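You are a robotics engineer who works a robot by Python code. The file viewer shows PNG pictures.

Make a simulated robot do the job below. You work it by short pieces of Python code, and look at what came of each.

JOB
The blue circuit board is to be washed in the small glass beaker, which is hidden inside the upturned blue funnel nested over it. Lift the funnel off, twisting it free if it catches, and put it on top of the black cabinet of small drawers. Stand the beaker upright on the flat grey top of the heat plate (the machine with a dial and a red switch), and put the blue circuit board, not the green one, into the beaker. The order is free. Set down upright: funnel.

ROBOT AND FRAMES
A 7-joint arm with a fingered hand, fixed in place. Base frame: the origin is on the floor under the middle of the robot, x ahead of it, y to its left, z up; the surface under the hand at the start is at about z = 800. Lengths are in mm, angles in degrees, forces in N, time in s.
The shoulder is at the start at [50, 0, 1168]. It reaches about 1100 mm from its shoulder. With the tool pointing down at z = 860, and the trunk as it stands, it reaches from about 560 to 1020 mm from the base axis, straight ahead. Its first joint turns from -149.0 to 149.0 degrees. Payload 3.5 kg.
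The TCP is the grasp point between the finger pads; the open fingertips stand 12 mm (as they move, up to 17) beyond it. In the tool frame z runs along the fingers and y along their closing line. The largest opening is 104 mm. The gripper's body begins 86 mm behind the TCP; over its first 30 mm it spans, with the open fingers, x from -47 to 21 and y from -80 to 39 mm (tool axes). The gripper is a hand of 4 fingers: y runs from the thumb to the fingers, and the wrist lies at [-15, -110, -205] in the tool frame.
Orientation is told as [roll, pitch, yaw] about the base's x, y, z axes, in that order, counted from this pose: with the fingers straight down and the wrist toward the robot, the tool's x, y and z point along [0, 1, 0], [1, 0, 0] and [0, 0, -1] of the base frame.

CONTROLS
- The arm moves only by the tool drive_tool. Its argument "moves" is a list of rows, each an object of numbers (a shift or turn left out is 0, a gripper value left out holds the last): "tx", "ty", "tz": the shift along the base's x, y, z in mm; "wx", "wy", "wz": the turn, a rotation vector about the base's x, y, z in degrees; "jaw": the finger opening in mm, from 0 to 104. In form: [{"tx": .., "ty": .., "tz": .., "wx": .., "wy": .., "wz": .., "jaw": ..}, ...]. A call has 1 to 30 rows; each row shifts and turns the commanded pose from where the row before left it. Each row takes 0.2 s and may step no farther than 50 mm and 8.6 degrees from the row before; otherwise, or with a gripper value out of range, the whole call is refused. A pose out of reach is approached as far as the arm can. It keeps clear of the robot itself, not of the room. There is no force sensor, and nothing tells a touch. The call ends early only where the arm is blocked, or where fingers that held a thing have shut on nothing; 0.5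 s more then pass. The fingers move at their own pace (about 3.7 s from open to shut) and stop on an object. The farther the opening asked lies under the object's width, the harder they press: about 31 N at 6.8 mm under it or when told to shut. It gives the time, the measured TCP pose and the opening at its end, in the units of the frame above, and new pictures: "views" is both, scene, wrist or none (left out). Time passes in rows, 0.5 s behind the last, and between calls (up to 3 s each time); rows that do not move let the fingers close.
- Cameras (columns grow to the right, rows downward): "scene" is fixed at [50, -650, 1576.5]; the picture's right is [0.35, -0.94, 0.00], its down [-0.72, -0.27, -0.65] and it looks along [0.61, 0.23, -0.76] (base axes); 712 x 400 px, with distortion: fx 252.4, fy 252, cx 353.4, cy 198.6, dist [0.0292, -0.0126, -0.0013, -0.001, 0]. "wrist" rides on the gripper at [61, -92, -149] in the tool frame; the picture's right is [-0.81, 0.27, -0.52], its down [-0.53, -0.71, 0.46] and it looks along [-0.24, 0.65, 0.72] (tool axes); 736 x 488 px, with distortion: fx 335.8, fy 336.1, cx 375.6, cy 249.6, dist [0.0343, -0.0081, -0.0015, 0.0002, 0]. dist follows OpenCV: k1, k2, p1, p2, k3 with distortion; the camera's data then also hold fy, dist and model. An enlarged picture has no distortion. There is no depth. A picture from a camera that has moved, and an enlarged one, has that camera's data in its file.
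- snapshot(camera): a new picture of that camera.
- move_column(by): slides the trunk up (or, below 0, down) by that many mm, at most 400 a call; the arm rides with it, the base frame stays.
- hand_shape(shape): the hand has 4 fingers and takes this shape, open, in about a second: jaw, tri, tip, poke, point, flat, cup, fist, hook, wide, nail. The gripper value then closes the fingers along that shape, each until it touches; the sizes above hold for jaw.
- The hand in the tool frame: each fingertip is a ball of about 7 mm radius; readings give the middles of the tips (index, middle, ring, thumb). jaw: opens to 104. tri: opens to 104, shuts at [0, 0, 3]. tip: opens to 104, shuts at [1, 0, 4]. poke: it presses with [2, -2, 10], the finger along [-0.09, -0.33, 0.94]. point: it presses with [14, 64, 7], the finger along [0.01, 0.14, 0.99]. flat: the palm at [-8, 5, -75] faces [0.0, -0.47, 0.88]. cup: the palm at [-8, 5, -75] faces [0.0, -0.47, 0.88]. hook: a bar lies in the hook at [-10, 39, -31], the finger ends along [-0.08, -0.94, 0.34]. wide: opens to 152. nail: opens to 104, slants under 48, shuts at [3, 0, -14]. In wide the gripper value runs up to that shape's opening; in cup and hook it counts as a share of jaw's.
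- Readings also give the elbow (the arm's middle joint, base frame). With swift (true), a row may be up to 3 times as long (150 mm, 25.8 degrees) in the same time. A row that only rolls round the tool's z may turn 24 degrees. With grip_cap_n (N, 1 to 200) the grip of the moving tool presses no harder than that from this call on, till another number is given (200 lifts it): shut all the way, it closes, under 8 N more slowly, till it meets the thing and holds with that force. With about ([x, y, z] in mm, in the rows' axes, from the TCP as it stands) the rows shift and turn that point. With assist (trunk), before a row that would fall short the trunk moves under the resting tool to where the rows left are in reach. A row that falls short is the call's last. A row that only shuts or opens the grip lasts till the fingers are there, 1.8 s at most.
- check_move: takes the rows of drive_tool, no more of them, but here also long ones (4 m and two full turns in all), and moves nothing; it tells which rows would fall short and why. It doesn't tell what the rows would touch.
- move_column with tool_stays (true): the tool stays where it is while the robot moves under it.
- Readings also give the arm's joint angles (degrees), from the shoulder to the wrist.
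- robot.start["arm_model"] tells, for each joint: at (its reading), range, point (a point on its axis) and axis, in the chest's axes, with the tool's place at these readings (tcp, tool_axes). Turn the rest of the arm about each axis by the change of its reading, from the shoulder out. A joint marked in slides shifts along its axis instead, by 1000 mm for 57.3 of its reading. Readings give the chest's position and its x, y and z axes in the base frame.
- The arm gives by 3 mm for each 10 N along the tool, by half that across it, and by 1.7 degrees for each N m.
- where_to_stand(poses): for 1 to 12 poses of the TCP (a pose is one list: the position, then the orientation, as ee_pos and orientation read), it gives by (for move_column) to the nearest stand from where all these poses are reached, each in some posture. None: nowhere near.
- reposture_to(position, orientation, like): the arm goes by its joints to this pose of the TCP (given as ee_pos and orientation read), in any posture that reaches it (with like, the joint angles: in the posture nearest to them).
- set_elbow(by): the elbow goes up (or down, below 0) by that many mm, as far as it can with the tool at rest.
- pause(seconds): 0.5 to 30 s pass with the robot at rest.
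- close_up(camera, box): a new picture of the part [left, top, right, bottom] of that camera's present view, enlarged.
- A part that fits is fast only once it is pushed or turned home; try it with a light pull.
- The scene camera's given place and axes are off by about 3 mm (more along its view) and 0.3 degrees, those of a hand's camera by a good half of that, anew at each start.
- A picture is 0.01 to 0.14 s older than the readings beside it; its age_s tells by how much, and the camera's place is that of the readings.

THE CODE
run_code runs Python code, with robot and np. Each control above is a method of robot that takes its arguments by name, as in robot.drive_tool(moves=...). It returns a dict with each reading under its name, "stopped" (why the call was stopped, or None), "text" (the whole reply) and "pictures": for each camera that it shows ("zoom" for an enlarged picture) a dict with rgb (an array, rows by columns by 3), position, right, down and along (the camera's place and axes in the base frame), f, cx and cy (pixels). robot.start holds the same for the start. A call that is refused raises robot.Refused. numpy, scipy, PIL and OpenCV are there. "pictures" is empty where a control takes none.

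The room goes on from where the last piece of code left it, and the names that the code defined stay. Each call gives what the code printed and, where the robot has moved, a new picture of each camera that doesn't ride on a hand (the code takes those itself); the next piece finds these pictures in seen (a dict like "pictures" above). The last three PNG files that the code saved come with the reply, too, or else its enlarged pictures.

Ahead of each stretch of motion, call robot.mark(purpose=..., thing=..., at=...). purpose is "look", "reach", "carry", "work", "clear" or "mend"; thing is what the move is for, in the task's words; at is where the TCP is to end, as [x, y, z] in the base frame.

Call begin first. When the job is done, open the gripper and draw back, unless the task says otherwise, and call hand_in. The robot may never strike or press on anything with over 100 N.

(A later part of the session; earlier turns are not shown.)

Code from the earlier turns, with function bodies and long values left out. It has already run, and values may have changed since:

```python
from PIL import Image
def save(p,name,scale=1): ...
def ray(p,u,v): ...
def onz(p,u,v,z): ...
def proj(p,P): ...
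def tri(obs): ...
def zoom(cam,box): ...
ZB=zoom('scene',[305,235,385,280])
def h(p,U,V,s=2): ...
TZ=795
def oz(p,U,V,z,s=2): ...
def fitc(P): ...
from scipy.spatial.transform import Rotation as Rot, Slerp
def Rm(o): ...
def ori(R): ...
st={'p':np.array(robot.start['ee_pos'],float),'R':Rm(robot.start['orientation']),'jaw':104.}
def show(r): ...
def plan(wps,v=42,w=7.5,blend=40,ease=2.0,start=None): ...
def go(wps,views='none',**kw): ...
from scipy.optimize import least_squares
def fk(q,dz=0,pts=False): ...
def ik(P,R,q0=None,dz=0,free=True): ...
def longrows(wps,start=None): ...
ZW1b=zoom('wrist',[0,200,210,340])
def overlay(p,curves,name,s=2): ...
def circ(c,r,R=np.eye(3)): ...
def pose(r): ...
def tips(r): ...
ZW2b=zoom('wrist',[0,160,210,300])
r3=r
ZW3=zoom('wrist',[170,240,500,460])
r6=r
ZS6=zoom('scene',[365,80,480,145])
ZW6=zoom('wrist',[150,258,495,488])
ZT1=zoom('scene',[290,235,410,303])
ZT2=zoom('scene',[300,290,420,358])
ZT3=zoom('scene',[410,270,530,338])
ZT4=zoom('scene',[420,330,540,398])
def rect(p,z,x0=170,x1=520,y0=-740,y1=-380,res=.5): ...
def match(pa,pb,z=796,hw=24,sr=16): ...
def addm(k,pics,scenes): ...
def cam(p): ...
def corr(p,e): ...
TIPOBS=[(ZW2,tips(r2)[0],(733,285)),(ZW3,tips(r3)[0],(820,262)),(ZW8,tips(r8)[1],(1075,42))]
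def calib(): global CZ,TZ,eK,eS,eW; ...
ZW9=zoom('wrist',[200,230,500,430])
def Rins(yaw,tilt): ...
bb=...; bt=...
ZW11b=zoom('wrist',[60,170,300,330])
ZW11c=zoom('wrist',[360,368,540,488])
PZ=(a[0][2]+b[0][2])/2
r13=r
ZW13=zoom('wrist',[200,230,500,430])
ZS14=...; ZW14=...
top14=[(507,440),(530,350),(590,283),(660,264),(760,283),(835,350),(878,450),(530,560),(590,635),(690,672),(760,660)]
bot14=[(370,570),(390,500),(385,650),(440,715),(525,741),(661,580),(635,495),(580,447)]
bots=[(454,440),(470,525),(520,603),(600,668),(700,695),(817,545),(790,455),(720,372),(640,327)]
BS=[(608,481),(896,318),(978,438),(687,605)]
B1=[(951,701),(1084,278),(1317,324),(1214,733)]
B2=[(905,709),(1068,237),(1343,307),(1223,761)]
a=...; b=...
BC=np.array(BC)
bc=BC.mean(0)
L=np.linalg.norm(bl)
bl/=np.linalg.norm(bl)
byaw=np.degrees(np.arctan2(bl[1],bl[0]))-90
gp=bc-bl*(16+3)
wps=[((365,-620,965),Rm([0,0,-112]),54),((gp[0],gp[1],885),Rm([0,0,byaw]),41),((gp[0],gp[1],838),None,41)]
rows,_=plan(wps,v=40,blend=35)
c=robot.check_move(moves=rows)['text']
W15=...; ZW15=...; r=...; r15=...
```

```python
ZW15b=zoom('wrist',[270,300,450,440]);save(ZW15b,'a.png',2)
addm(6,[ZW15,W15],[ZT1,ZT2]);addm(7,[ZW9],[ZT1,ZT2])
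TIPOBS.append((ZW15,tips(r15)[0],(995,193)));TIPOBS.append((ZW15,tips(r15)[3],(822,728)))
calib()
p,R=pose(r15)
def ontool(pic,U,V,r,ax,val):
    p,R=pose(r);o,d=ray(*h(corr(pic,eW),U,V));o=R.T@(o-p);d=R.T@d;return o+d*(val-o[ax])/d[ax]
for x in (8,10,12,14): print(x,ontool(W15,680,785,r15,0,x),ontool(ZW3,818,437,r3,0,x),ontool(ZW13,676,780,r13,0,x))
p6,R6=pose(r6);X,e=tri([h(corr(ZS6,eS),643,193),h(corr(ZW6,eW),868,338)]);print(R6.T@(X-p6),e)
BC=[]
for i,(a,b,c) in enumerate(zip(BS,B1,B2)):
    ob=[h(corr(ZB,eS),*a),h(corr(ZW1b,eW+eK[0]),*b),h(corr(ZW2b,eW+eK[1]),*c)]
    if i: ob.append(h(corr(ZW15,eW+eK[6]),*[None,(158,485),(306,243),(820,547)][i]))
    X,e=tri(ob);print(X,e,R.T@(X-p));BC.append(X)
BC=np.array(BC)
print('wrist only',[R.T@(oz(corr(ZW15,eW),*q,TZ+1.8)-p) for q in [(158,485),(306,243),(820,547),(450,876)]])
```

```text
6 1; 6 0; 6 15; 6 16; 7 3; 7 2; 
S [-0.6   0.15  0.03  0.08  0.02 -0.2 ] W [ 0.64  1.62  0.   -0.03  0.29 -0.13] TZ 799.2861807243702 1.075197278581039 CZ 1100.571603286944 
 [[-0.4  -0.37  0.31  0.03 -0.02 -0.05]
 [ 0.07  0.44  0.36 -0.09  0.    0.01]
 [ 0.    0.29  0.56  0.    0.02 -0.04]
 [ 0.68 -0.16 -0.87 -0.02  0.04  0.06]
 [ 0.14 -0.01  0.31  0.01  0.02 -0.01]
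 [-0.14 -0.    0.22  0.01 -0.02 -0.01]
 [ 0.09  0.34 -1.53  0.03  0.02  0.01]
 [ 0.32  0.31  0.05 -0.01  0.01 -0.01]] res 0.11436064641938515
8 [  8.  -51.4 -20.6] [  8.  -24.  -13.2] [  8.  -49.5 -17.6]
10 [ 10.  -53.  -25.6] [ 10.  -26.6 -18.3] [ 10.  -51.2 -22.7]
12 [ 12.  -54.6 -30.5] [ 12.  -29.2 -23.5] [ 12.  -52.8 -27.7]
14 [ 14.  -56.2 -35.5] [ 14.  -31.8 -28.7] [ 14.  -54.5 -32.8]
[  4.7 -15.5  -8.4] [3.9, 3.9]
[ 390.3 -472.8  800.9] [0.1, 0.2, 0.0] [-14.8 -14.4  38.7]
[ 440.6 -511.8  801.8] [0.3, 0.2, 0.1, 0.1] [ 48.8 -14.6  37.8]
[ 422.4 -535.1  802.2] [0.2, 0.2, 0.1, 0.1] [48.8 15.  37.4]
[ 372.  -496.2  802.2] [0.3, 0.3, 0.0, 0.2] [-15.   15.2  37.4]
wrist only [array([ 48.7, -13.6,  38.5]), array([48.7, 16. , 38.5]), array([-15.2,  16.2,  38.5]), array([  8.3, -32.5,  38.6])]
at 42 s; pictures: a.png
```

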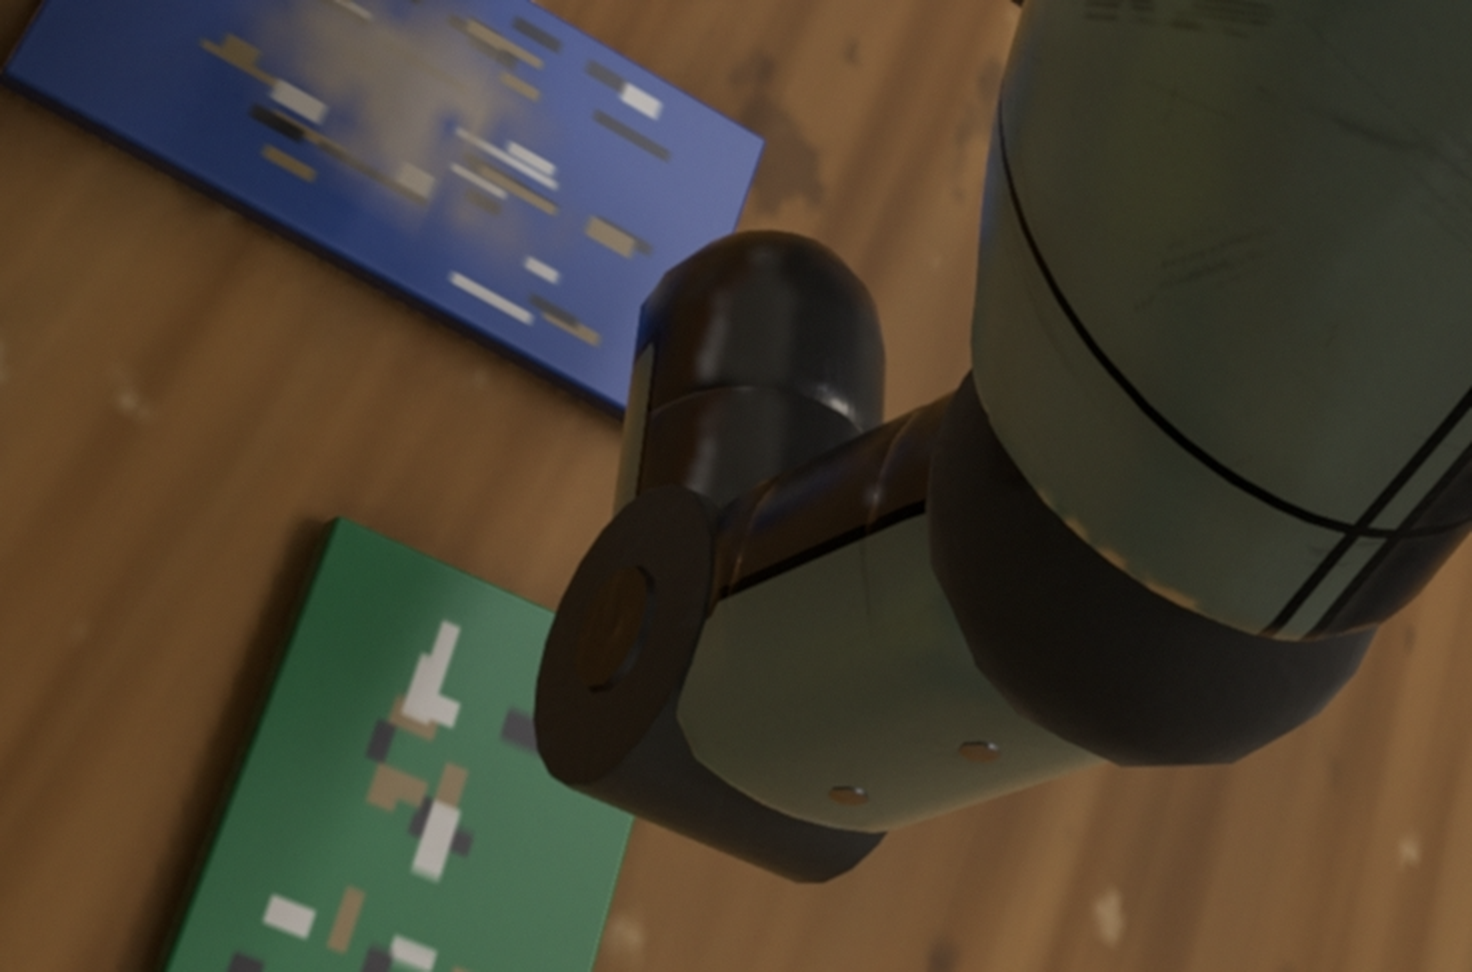

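```python
g=st['p']+st['R']@np.array([0.5,1.6,0])
robot.mark(purpose='reach',thing='blue circuit board',at=[float(g[0]),float(g[1]),792])
r=go([((g[0],g[1],820),None,38),((g[0],g[1],791.5),None,38)],v=12,blend=5,ease=3,views='wrist');r16=r
ZW16=zoom('wrist',[230,230,470,390]);overlay(corr(ZW16,eW),[(t,'red') for t in tips(r)]+[(BC[[0,1,2,3,0]],'yellow')],'a.png')
print(tips(r))
ZW16b=zoom('wrist',[330,240,450,320]);im=ZW16b['rgb'].astype(float)/255;Image.fromarray((255*im**.55).astype('u1')).resize((1472,972),Image.LANCZOS).save('b.png')
```

```text
stopped : None
clock : 43.5
ee_pos : [390.9, -494.9, 793.8]
orientation : [0.0, 0.1, -127.9]
width : 37.5
fingertips : [[1.1, 25.4, -14.3], [-9.0, -3.9, -47.0], [-24.5, -7.8, -55.2], [2.2, -27.1, -14.6]]
joint angles : [45.0, 73.4, 5.4, 5.4, -38.7, -72.6, 94.5]
elbow : [382.2, -330.5, 1029.2]
trunk travel left (down, up) : [-653.0, 57.0]
aim [ 391.1 -494.1  791.5] [   0.     0.  -127.6]
[[ 376.1 -515.6  808.1]
 [ 386.1 -486.4  840.8]
 [ 376.3 -473.8  849. ]
 [ 409.3 -474.9  808.4]]
at 43 s; pictures: scene, a.png, b.png
```

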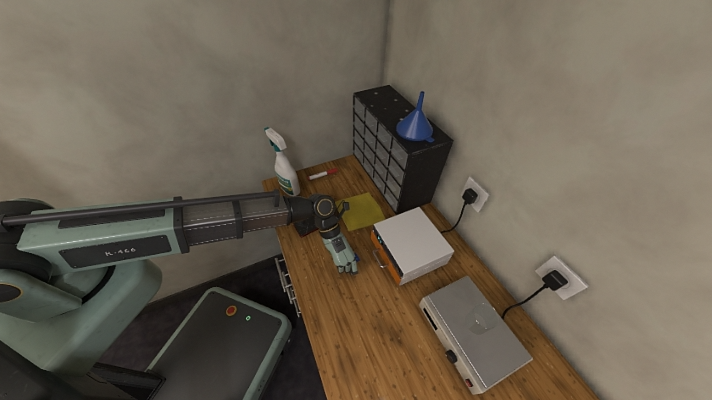

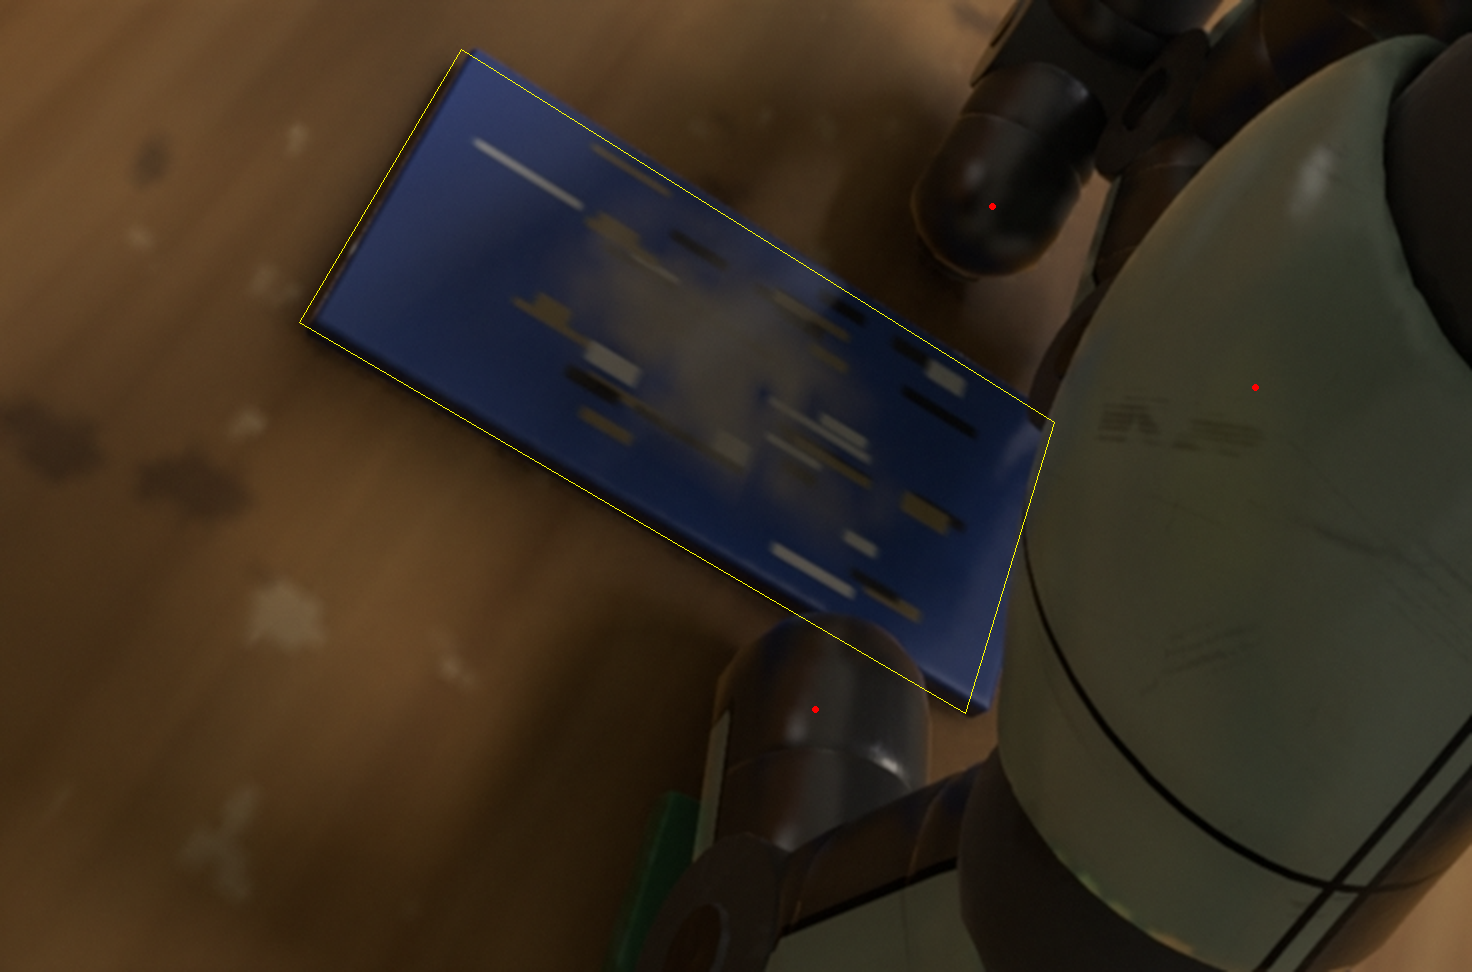

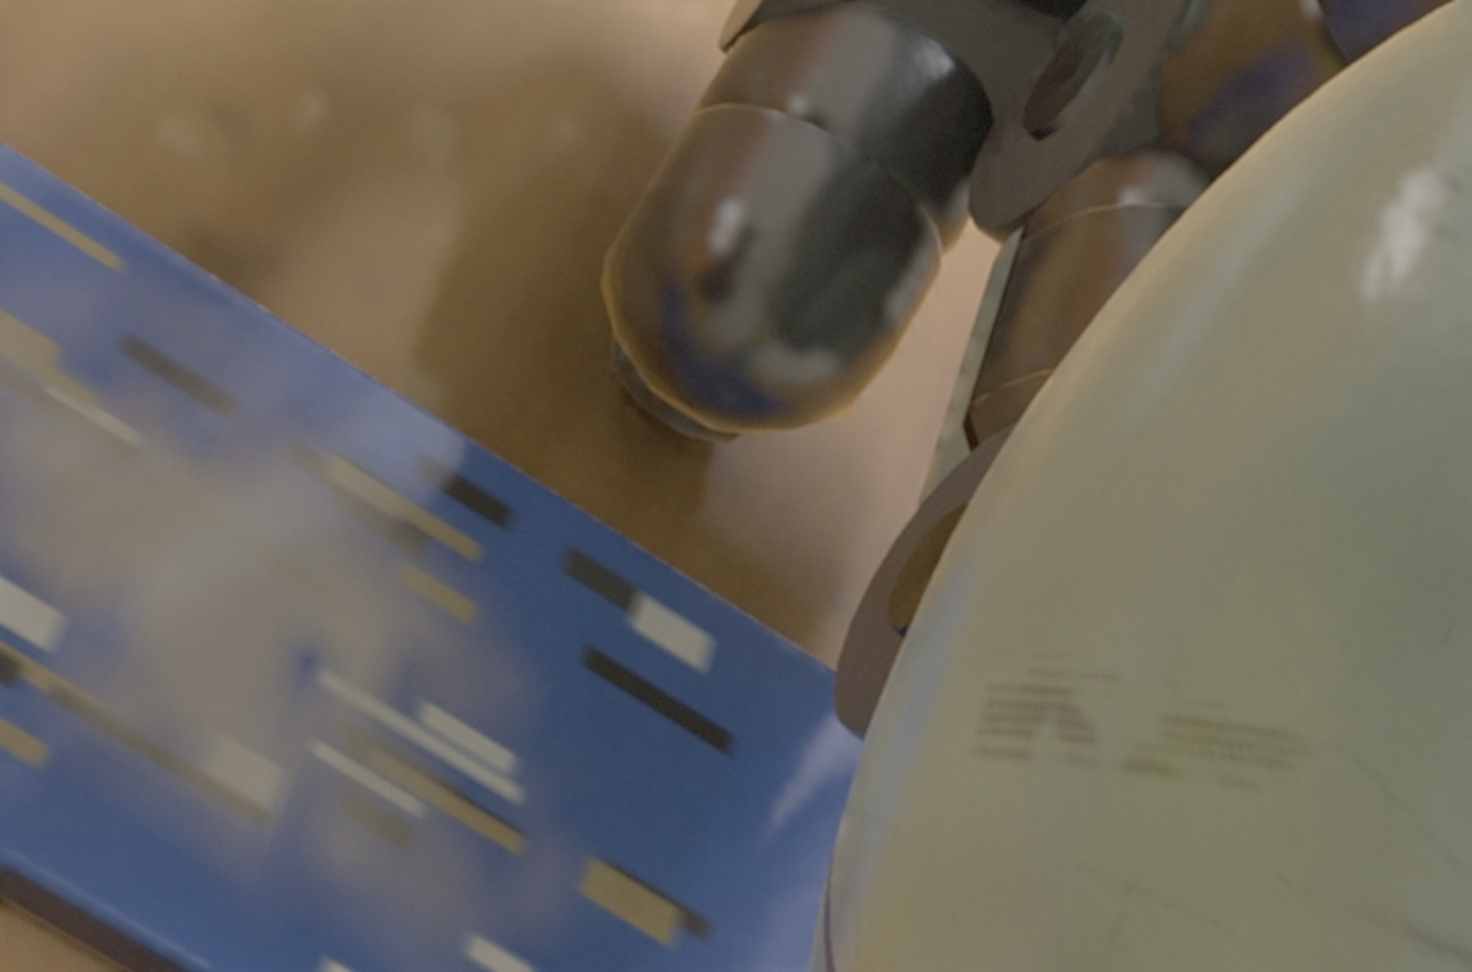

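```python
for z in (-5,-7,-9):
    Q=[ontool(ZW16,*q,r16,2,z) for q in [(318,315),(473,47),(986,702)]];print(z,Q,np.linalg.norm(Q[0]-Q[1]),np.linalg.norm(Q[0]-Q[2]))
r=robot.drive_tool(moves=[{'tz':-1.5},{'tz':-1.2},{'jaw':0}],grip_cap_n=5,views='wrist');st['jaw']=0;st['p']=st['p']+[0,0,-2.7];show(r);r17=r
def bright(p,name,g=.6):
    im=p['rgb'].astype(float)/255;im=Image.fromarray((255*im**g).astype('u1'));im.resize((im.width*2,im.height*2),Image.LANCZOS).save(name)
ZW17=zoom('wrist',[230,230,470,390]);bright(ZW17,'a.png');print(tips(r));print(r['text'])
ZW17b=zoom('wrist',[320,255,440,335]);bright(ZW17b,'b.png')
```

```text
-5 [array([ 48.4, -14.2,  -5. ]), array([48.6, 15.8, -5. ]), array([-16.7, -13.9,  -5. ])] 30.03885442168346 65.14822067484577
-7 [array([ 48.6, -15.3,  -7. ]), array([48.8, 14.3, -7. ]), array([-15.7, -15. ,  -7. ])] 29.624890287387647 64.25041590526351
-9 [array([ 48.7, -16.4,  -9. ]), array([48.9, 12.8, -9. ]), array([-14.6, -16.1,  -9. ])] 29.21092615309185 63.35261113568126
stopped : None
clock : 45.4
ee_pos : [391.8, -493.6, 791.7]
orientation : [0.1, 0.1, -127.9]
width : 25.9
fingertips : [[3.7, 19.4, -14.6], [-8.8, -4.4, -53.7], [-25.9, -7.1, -61.0], [1.8, -20.8, -14.5]]
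joint angles : [45.0, 73.2, 5.4, 5.4, -38.7, -72.4, 94.6]
elbow : [380.2, -330.9, 1024.0]
trunk travel left (down, up) : [-653.0, 57.0]
[[ 382.8 -511.2  806.3]
 [ 387.4 -484.7  845.4]
 [ 375.6 -472.1  852.7]
 [ 406.  -478.3  806.2]]
clock: 45.4
ee_pos: [391.8, -493.6, 791.7]
orientation: [0.1, 0.1, -127.9]
width: 25.9
shape: nail
fingertips: [[3.7, 19.4, -14.6], [-8.8, -4.4, -53.7], [-25.9, -7.1, -61.0], [1.8, -20.8, -14.5]]
joint angles: [45.0, 73.2, 5.4, 5.4, -38.7, -72.4, 94.6]
elbow: [380.2, -330.9, 1024.0]
joints allow a turn about the tool's z of: [90.0, -240.0]
trunk travel left (down, up): [-653.0, 57.0]
chest position: [-1.5, 1.1, 1167.7]
chest axes: [[1.0, 0.0, 0.0009], [0.0, 1.0, -0.0002], [-0.0009, 0.0002, 1.0]]
at 45 s; pictures: scene, a.png, b.png
```

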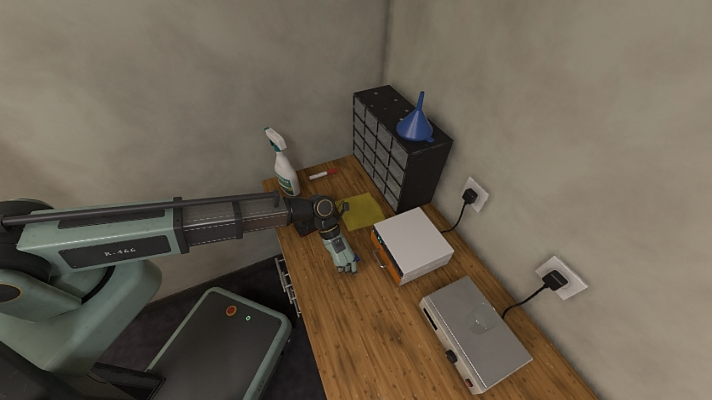

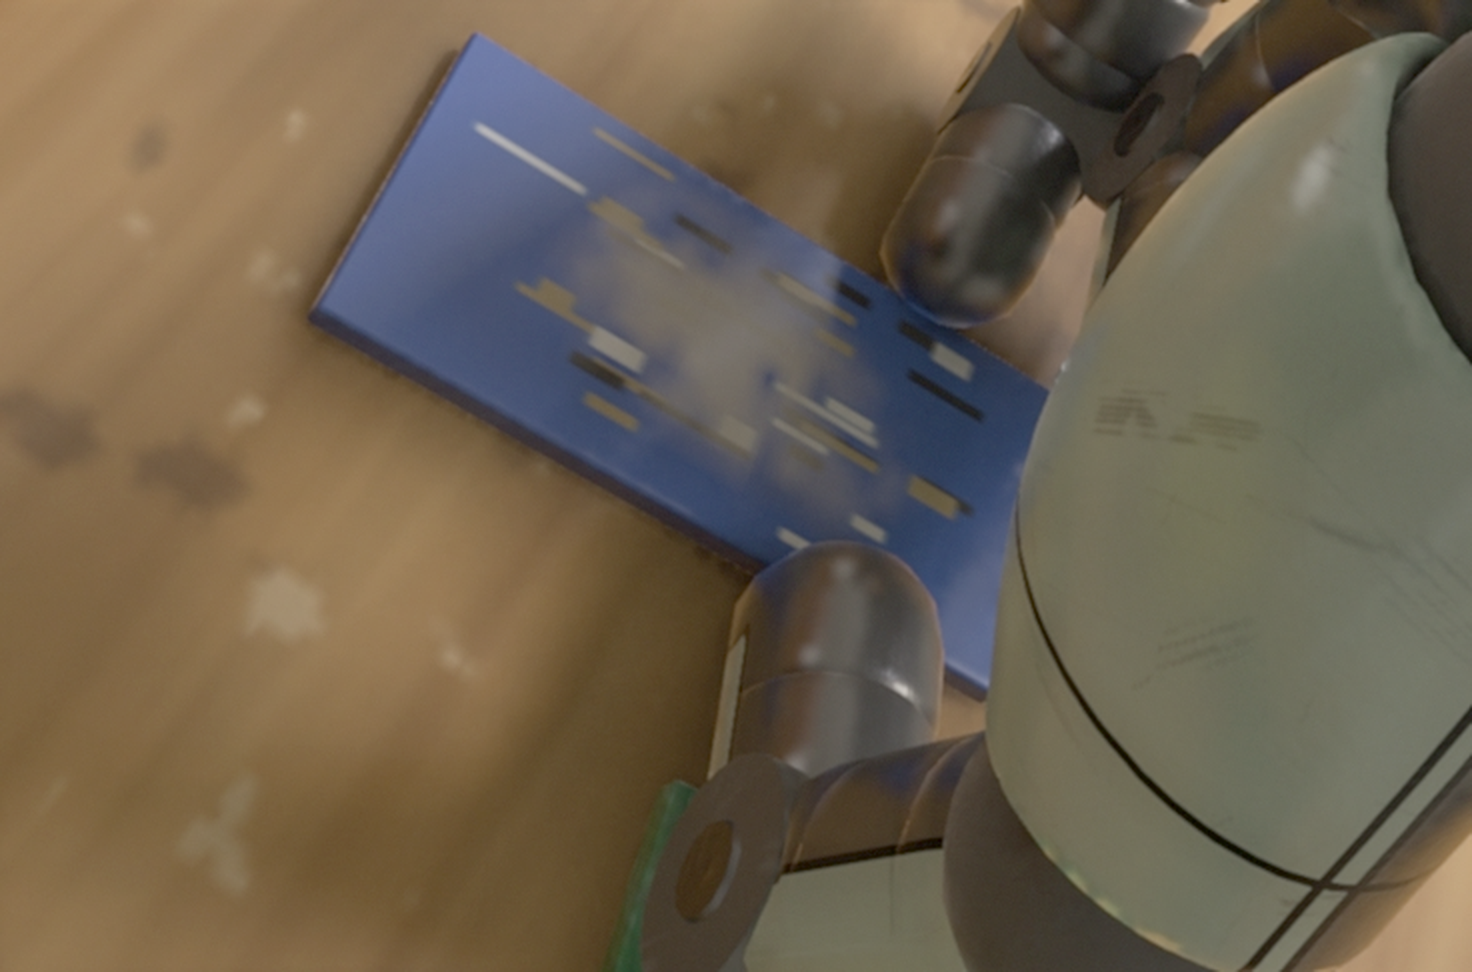

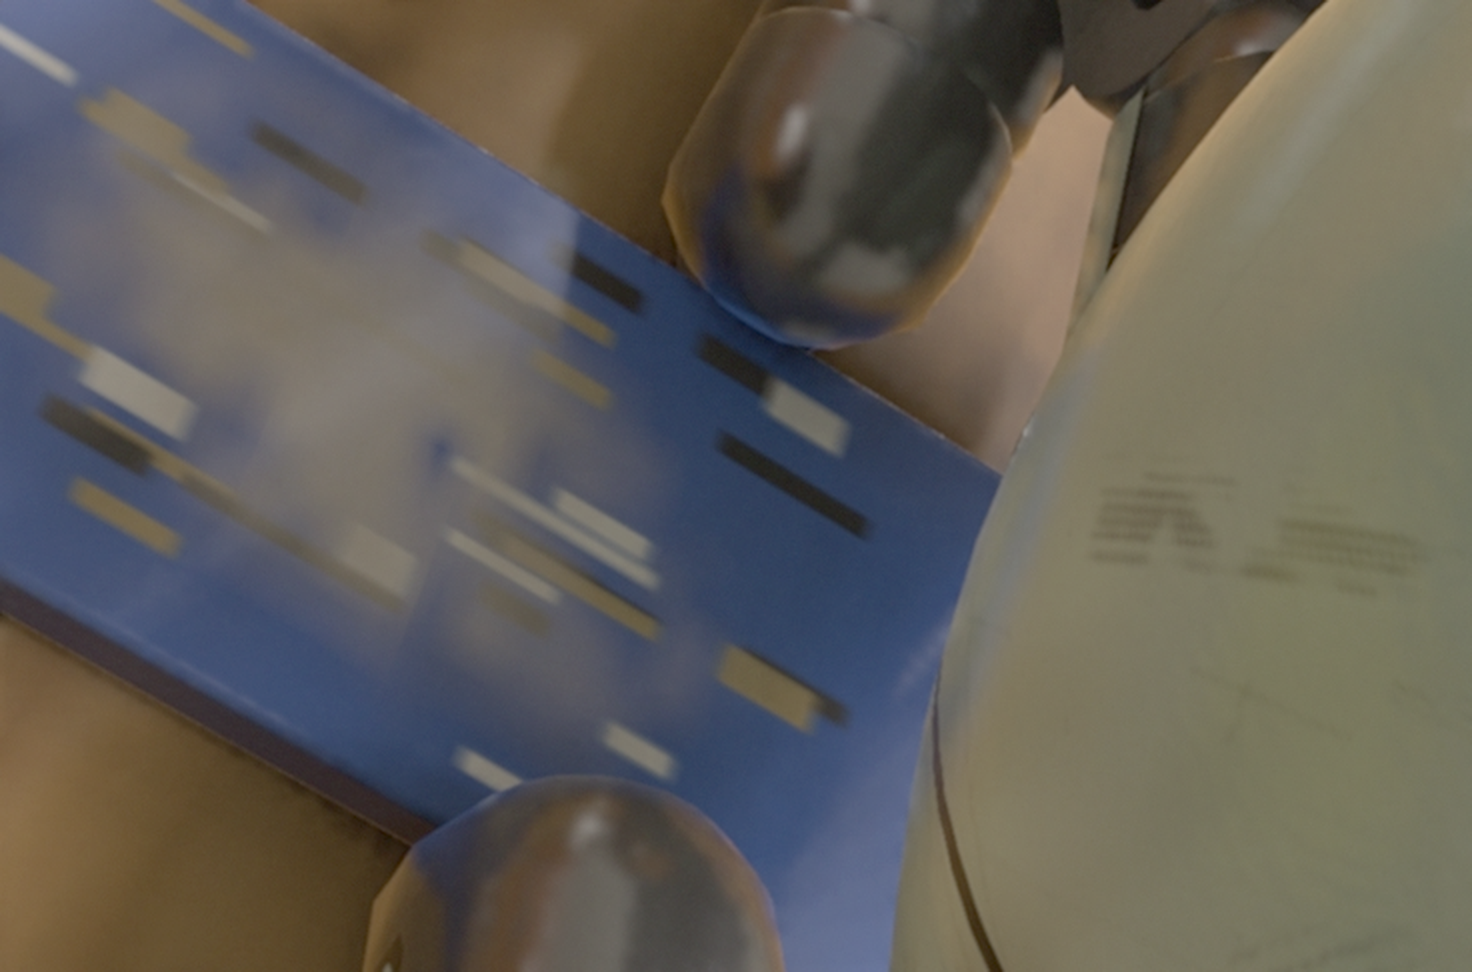

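```python
robot.mark(purpose='carry',thing='blue circuit board',at=[318,-884,958])
r=robot.drive_tool(moves=[{'tz':4},{'tz':8},{'tz':8},{'tz':8}],views='wrist');st['p']=st['p']+[0,0,28];show(r);r18=r
ZW18=zoom('wrist',[230,230,470,390]);bright(ZW18,'a.png');print(tips(r))
ZS18=zoom('scene',[295,225,395,285]);bright(ZS18,'b.png',.8)
```

```text
stopped : None
clock : 46.7
ee_pos : [392.2, -493.2, 819.4]
orientation : [0.0, 0.1, -127.9]
width : 24.6
fingertips : [[3.1, 18.9, -12.7], [-7.9, -3.5, -56.4], [-25.2, -5.0, -64.5], [1.8, -20.8, -14.5]]
joint angles : [44.9, 75.8, 5.2, 5.2, -38.2, -74.5, 93.0]
elbow : [379.8, -328.8, 1049.9]
trunk travel left (down, up) : [-653.0, 57.0]
[[ 383.  -510.   832.1]
 [ 388.1 -485.7  875.8]
 [ 375.3 -473.9  883.9]
 [ 406.4 -477.9  833.9]]
at 47 s; pictures: scene, a.png, b.png
```

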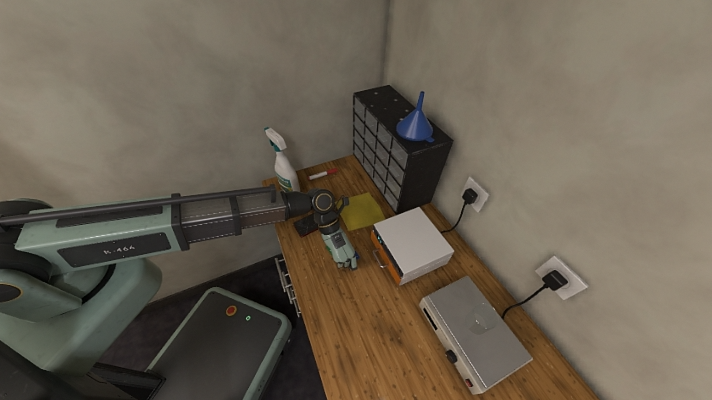

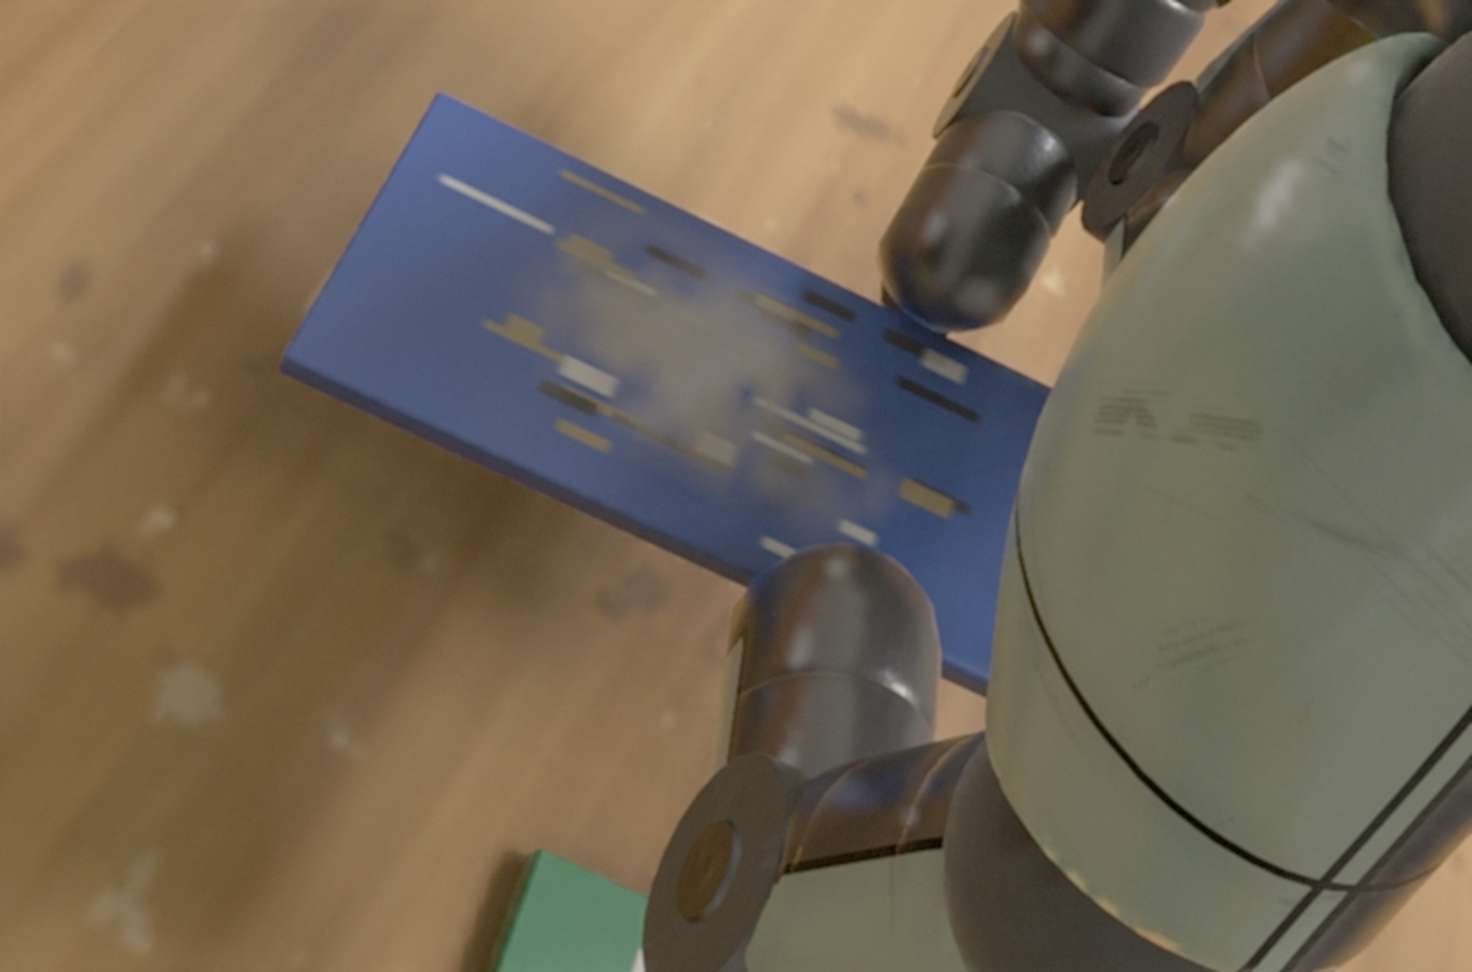

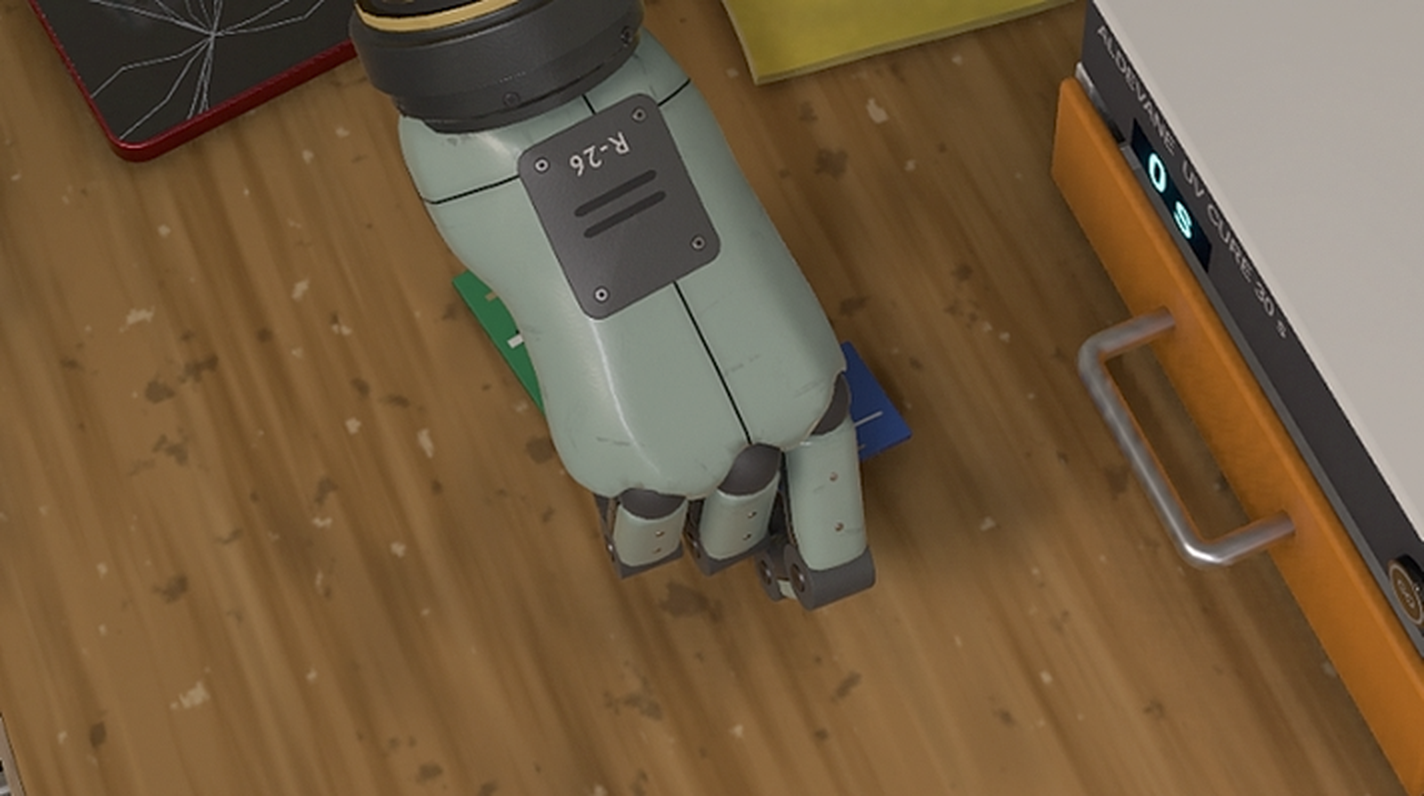

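```python
F17=[(310,311),(476,33),(476,126),(616,350),(950,360),(868,528),(933,496),(610,412)]
F18=[(283,357),(440,93),(442,179),(587,377),(943,366),(857,532),(926,498),(582,437)]
BF=np.array([ontool(ZW17,*q,r17,2,-9.5) for q in F17]);far=(BF[0]+BF[1])/2;BF-=far;print(BF,far)
BO=np.array([[0,-14.85,0],[0,14.85,0],[-63.8,14.85,0],[-63.8,-14.85,0],[0,-14.85,0]])
def boardpose(r,obs,x0=None):
    p,R=pose(r)
    def f(x):
        Q=Rot.from_rotvec(x[3:],degrees=True).as_matrix();X=p+(BF@Q.T+x[:3])@R.T
        return np.concatenate([(((proj(pic,X[i])[0]+.5)*2-.5)-np.array(q))/s for pic,i,q,s in obs]+[((Q@[-46,0,0]+x[:3])[2:]+9.5)/1.])
    s=least_squares(f,np.r_[far,0,0,0] if x0 is None else x0);print('fit',s.x,np.abs(s.fun).max())
    return s.x
bx=boardpose(r18,[(corr(ZW18,eW),i,q,2) for i,q in enumerate(F18)]+[(corr(ZS18,eS),0,(848,341),4),(corr(ZS18,eS),1,(911,434),4)])
def bcorn(x): return BO@Rot.from_rotvec(x[3:],degrees=True).as_matrix().T+x[:3]
print(bcorn(bx))
ZK2=zoom('scene',[440,295,520,340]);BK=np.array([325.1,-879.2,945.7])
overlay(corr(ZK2,eS),[(circ(BK,28.8),'yellow'),(circ(BK-[0,0,67],25.4),'yellow')],'a.png')
```

```text
[[  0.  -15.4   0. ]
 [ -0.   15.4   0. ]
 [ -3.9   7.2   0. ]
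 [-22.7  -4.4   0. ]
 [-51.3  13.    0. ]
 [-48.9  -6.5   0. ]
 [-53.8  -0.4   0. ]
 [-24.4  -9.6   0. ]] [49.2  0.1 -9.5]
fit [48.8  0.6  2.3  2.  -9.9  0.4] 3.879756883361553
[[ 48.9 -14.3   1.8]
 [ 48.7  15.4   2.8]
 [-14.2  15.2  -8.2]
 [-13.9 -14.5  -9.2]
 [ 48.9 -14.3   1.8]]
at 47 s; pictures: a.png
```

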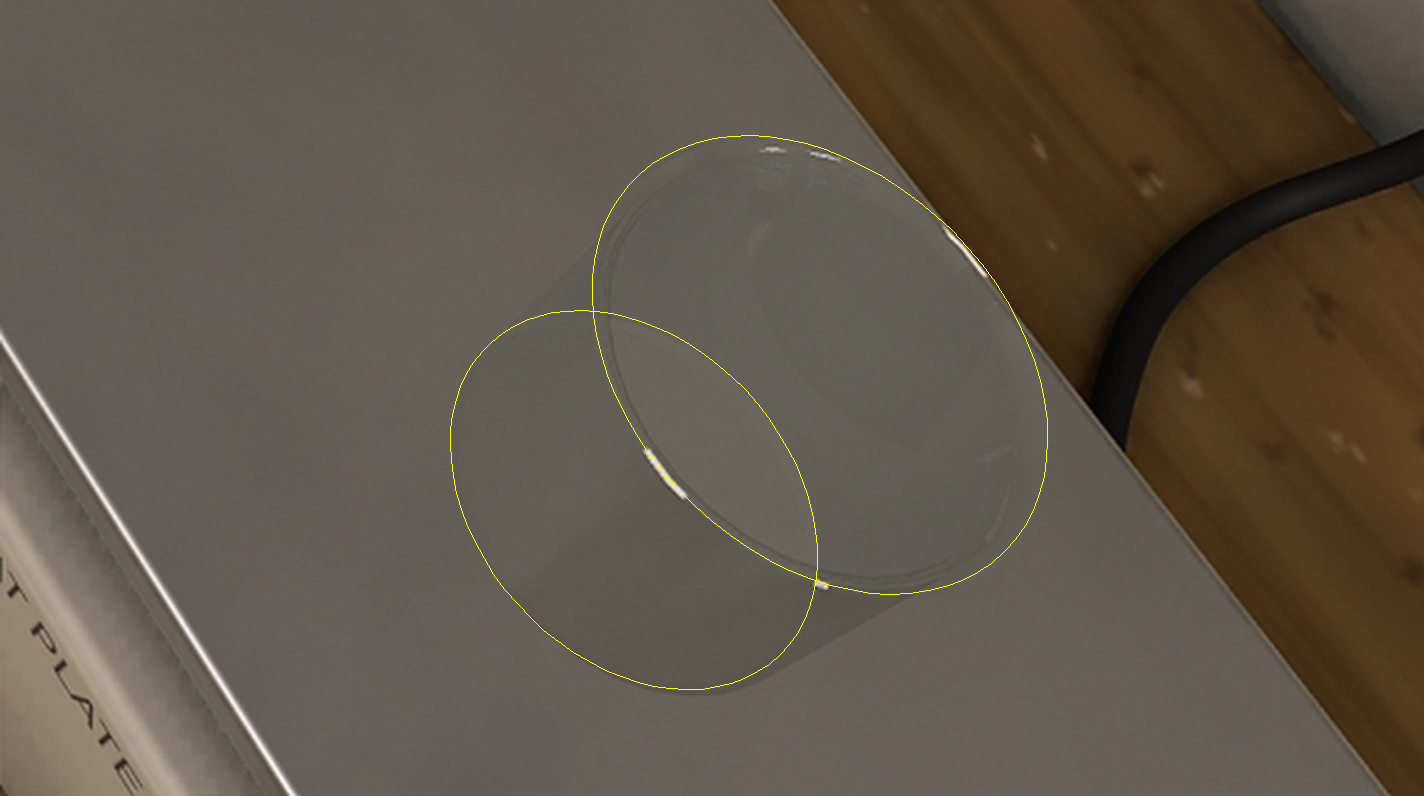

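```python
Z=zoom('wrist',[230,230,470,390])
def blue(p):
    im=p['rgb'].astype(int);return (im[...,2]>im[...,0]+15)
a,b=blue(Z),blue(ZW18);print(a.sum(),b.sum(),(a^b).sum(),np.argwhere(a).mean(0),np.argwhere(b).mean(0))
RI=Rm([-73,0,-52]);Ra=st['R'];sl=Slerp([0,1],Rot.from_matrix([Ra,RI]))
bcn=bcorn(bx);mid=(bcn[:2].mean(0)*.7+bcn[2:4].mean(0)*.3)+[0,0,1]
PI=BK-RI@mid;PI[2]=BK[2]+16-(bcn[:2]@RI.T)[:,2].min();print(PI)
wps=[((389,-498,875),sl(.04).as_matrix(),0),((352,-670,1005),sl(.75).as_matrix(),0),((PI[0],PI[1]+10,PI[2]+12),RI,0),(PI,RI,0)]
rows,poses=plan(wps,v=30,w=6,blend=25,ease=3);print(len(rows),robot.check_move(moves=rows)['text'])
q=np.array(r18['joint angles'])
for p,R,_ in poses[::2]:
    q=ik(p,R,q)[0];print(p,'end',p+R@bcn[:2].mean(0),'cam',p+R@[61,-92,-149],'wrist',p+R@[-15,-110,-205],q[4:])
```

```text
32910 33835 949 [183.9 323.9] [184. 325.]
[ 317.9 -884.2 1009.1]
25 every row is in reach
fingertips at the last pose, as now bent (base frame): [[341.0, -891.0, 1012.0], [358.0, -849.0, 1036.0], [358.0, -847.0, 1053.0], [317.0, -858.0, 1013.0]]
[ 391.1 -494.1  816.8] end [ 429.4 -524.3  814.5] cam [ 495.6 -458.5  965.8] wrist [ 446.4 -397.8 1021.8] [-38.4 -74.   93.1]
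[ 390.4 -495.4  836.2] end [ 429.1 -525.1  833.2] cam [ 497.  -458.2  983.2] wrist [ 448.  -398.2 1040.1] [-38.7 -75.6  91. ]
[ 387.4 -505.5  879.4] end [ 427.6 -532.6  873.4] cam [ 502.5 -461.1 1017.9] wrist [ 454.2 -404.3 1078.5] [-41.  -79.1  84. ]
[ 381.5 -532.8  901.3] end [ 423.4 -554.7  889. ] cam [ 509.9 -472.8 1020.9] wrist [ 464.6 -421.9 1088.8] [-46.4 -79.8  73.7]
[ 375.5 -560.7  922.4] end [ 417.4 -577.2  903.5] cam [ 512.1 -483.4 1021.2] wrist [ 471.8 -438.1 1095.7] [-52.  -79.   63.5]
[ 369.5 -588.6  943.5] end [ 409.8 -599.7  918.1] cam [ 508.7 -493.3 1020.6] wrist [ 474.9 -452.8 1100.9] [-57.3 -76.9  53.5]
[ 363.5 -616.5  964.6] end [ 400.4 -622.6  933.1] cam [ 499.5 -503.3 1020. ] wrist [ 473.7 -466.6 1105. ] [-62.2 -73.6  43.7]
[ 357.5 -644.4  985.7] end [ 389.6 -646.   948.8] cam [ 484.7 -514.  1020.3] wrist [ 467.9 -480.  1108.7] [-66.7 -69.1  34.1]
[ 350.9 -676.9 1004.1] end [ 377.2 -675.   963. ] cam [ 465.1 -531.8 1021. ] wrist [ 457.4 -499.3 1111.1] [-70.2 -63.6  25. ]
[ 341.6 -732.  1009.9] end [ 363.4 -728.1  966.3] cam [ 444.5 -577.9 1015.8] wrist [ 443.2 -545.7 1106.4] [-72.3 -57.3  18.6]
[ 332.1 -789.3 1014.4] end [ 349.2 -783.9  969. ] cam [ 422.6 -627.5 1011. ] wrist [ 427.3 -595.1 1101.4] [-74.  -51.   12.5]
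[ 322.5 -846.6 1018.9] end [ 334.8 -840.   972.1] cam [ 399.2 -678.2 1007.5] wrist [ 410.  -645.2 1097.1] [-75.3 -44.7   6.4]
[ 317.9 -881.1 1012.8] end [ 327.8 -874.1  965.4] cam [ 387.6 -709.9  998. ] wrist [ 401.2 -676.4 1087.1] [-76.4 -41.3   4.1]
at 47 s; pictures: scene, 126_zoom.png
```

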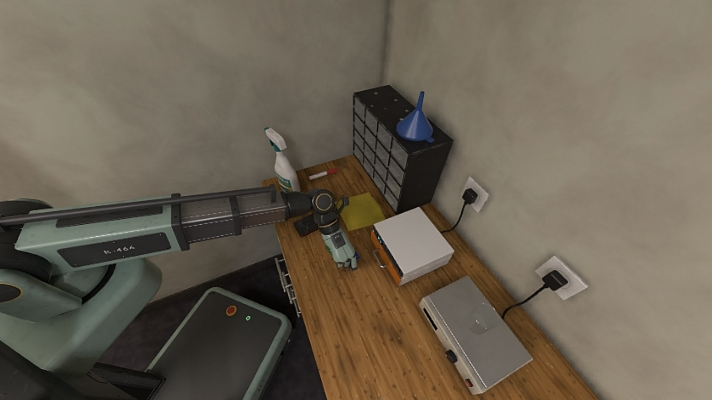

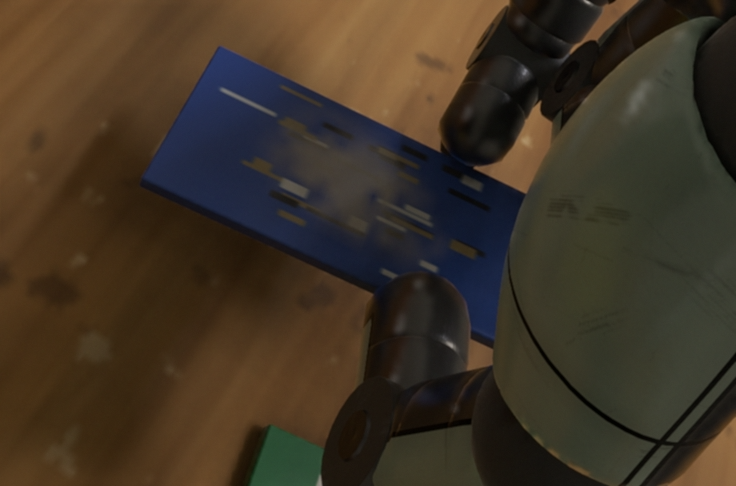

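```python
robot.mark(purpose='carry',thing='blue circuit board',at=[318,-884,958])
r=go(wps,v=30,w=6,blend=25,ease=3,views='both');r19=r;p,R=pose(r)
W19=r['pictures']['wrist'];cv=[(circ(BK,28.8),'yellow'),(circ(BK-[0,0,67],25.4),'yellow'),(p+bcorn(bx)@R.T,'red')]
overlay(corr(W19,eW),cv,'a.png')
ZW19=zoom('wrist',[230,230,470,390]);bright(ZW19,'b.png')
ZS19=zoom('scene',[430,270,550,338]);overlay(corr(ZS19,eS),cv,'c.png')
```

```text
stopped : None
clock : 52.8
ee_pos : [318.2, -883.4, 1012.1]
orientation : [-72.8, -0.1, -52.1]
width : 24.6
fingertips : [[3.1, 18.9, -12.7], [-7.9, -3.5, -56.4], [-25.2, -5.0, -64.5], [2.4, -21.6, -15.3]]
joint angles : [62.6, 84.0, 10.6, 10.6, -76.2, -41.3, 4.2]
elbow : [355.9, -592.1, 1096.8]
trunk travel left (down, up) : [-653.0, 57.0]
aim [ 317.9 -884.2 1009.1] [-73.   0. -52.]
at 53 s; pictures: scene, a.png, b.png, c.png
```

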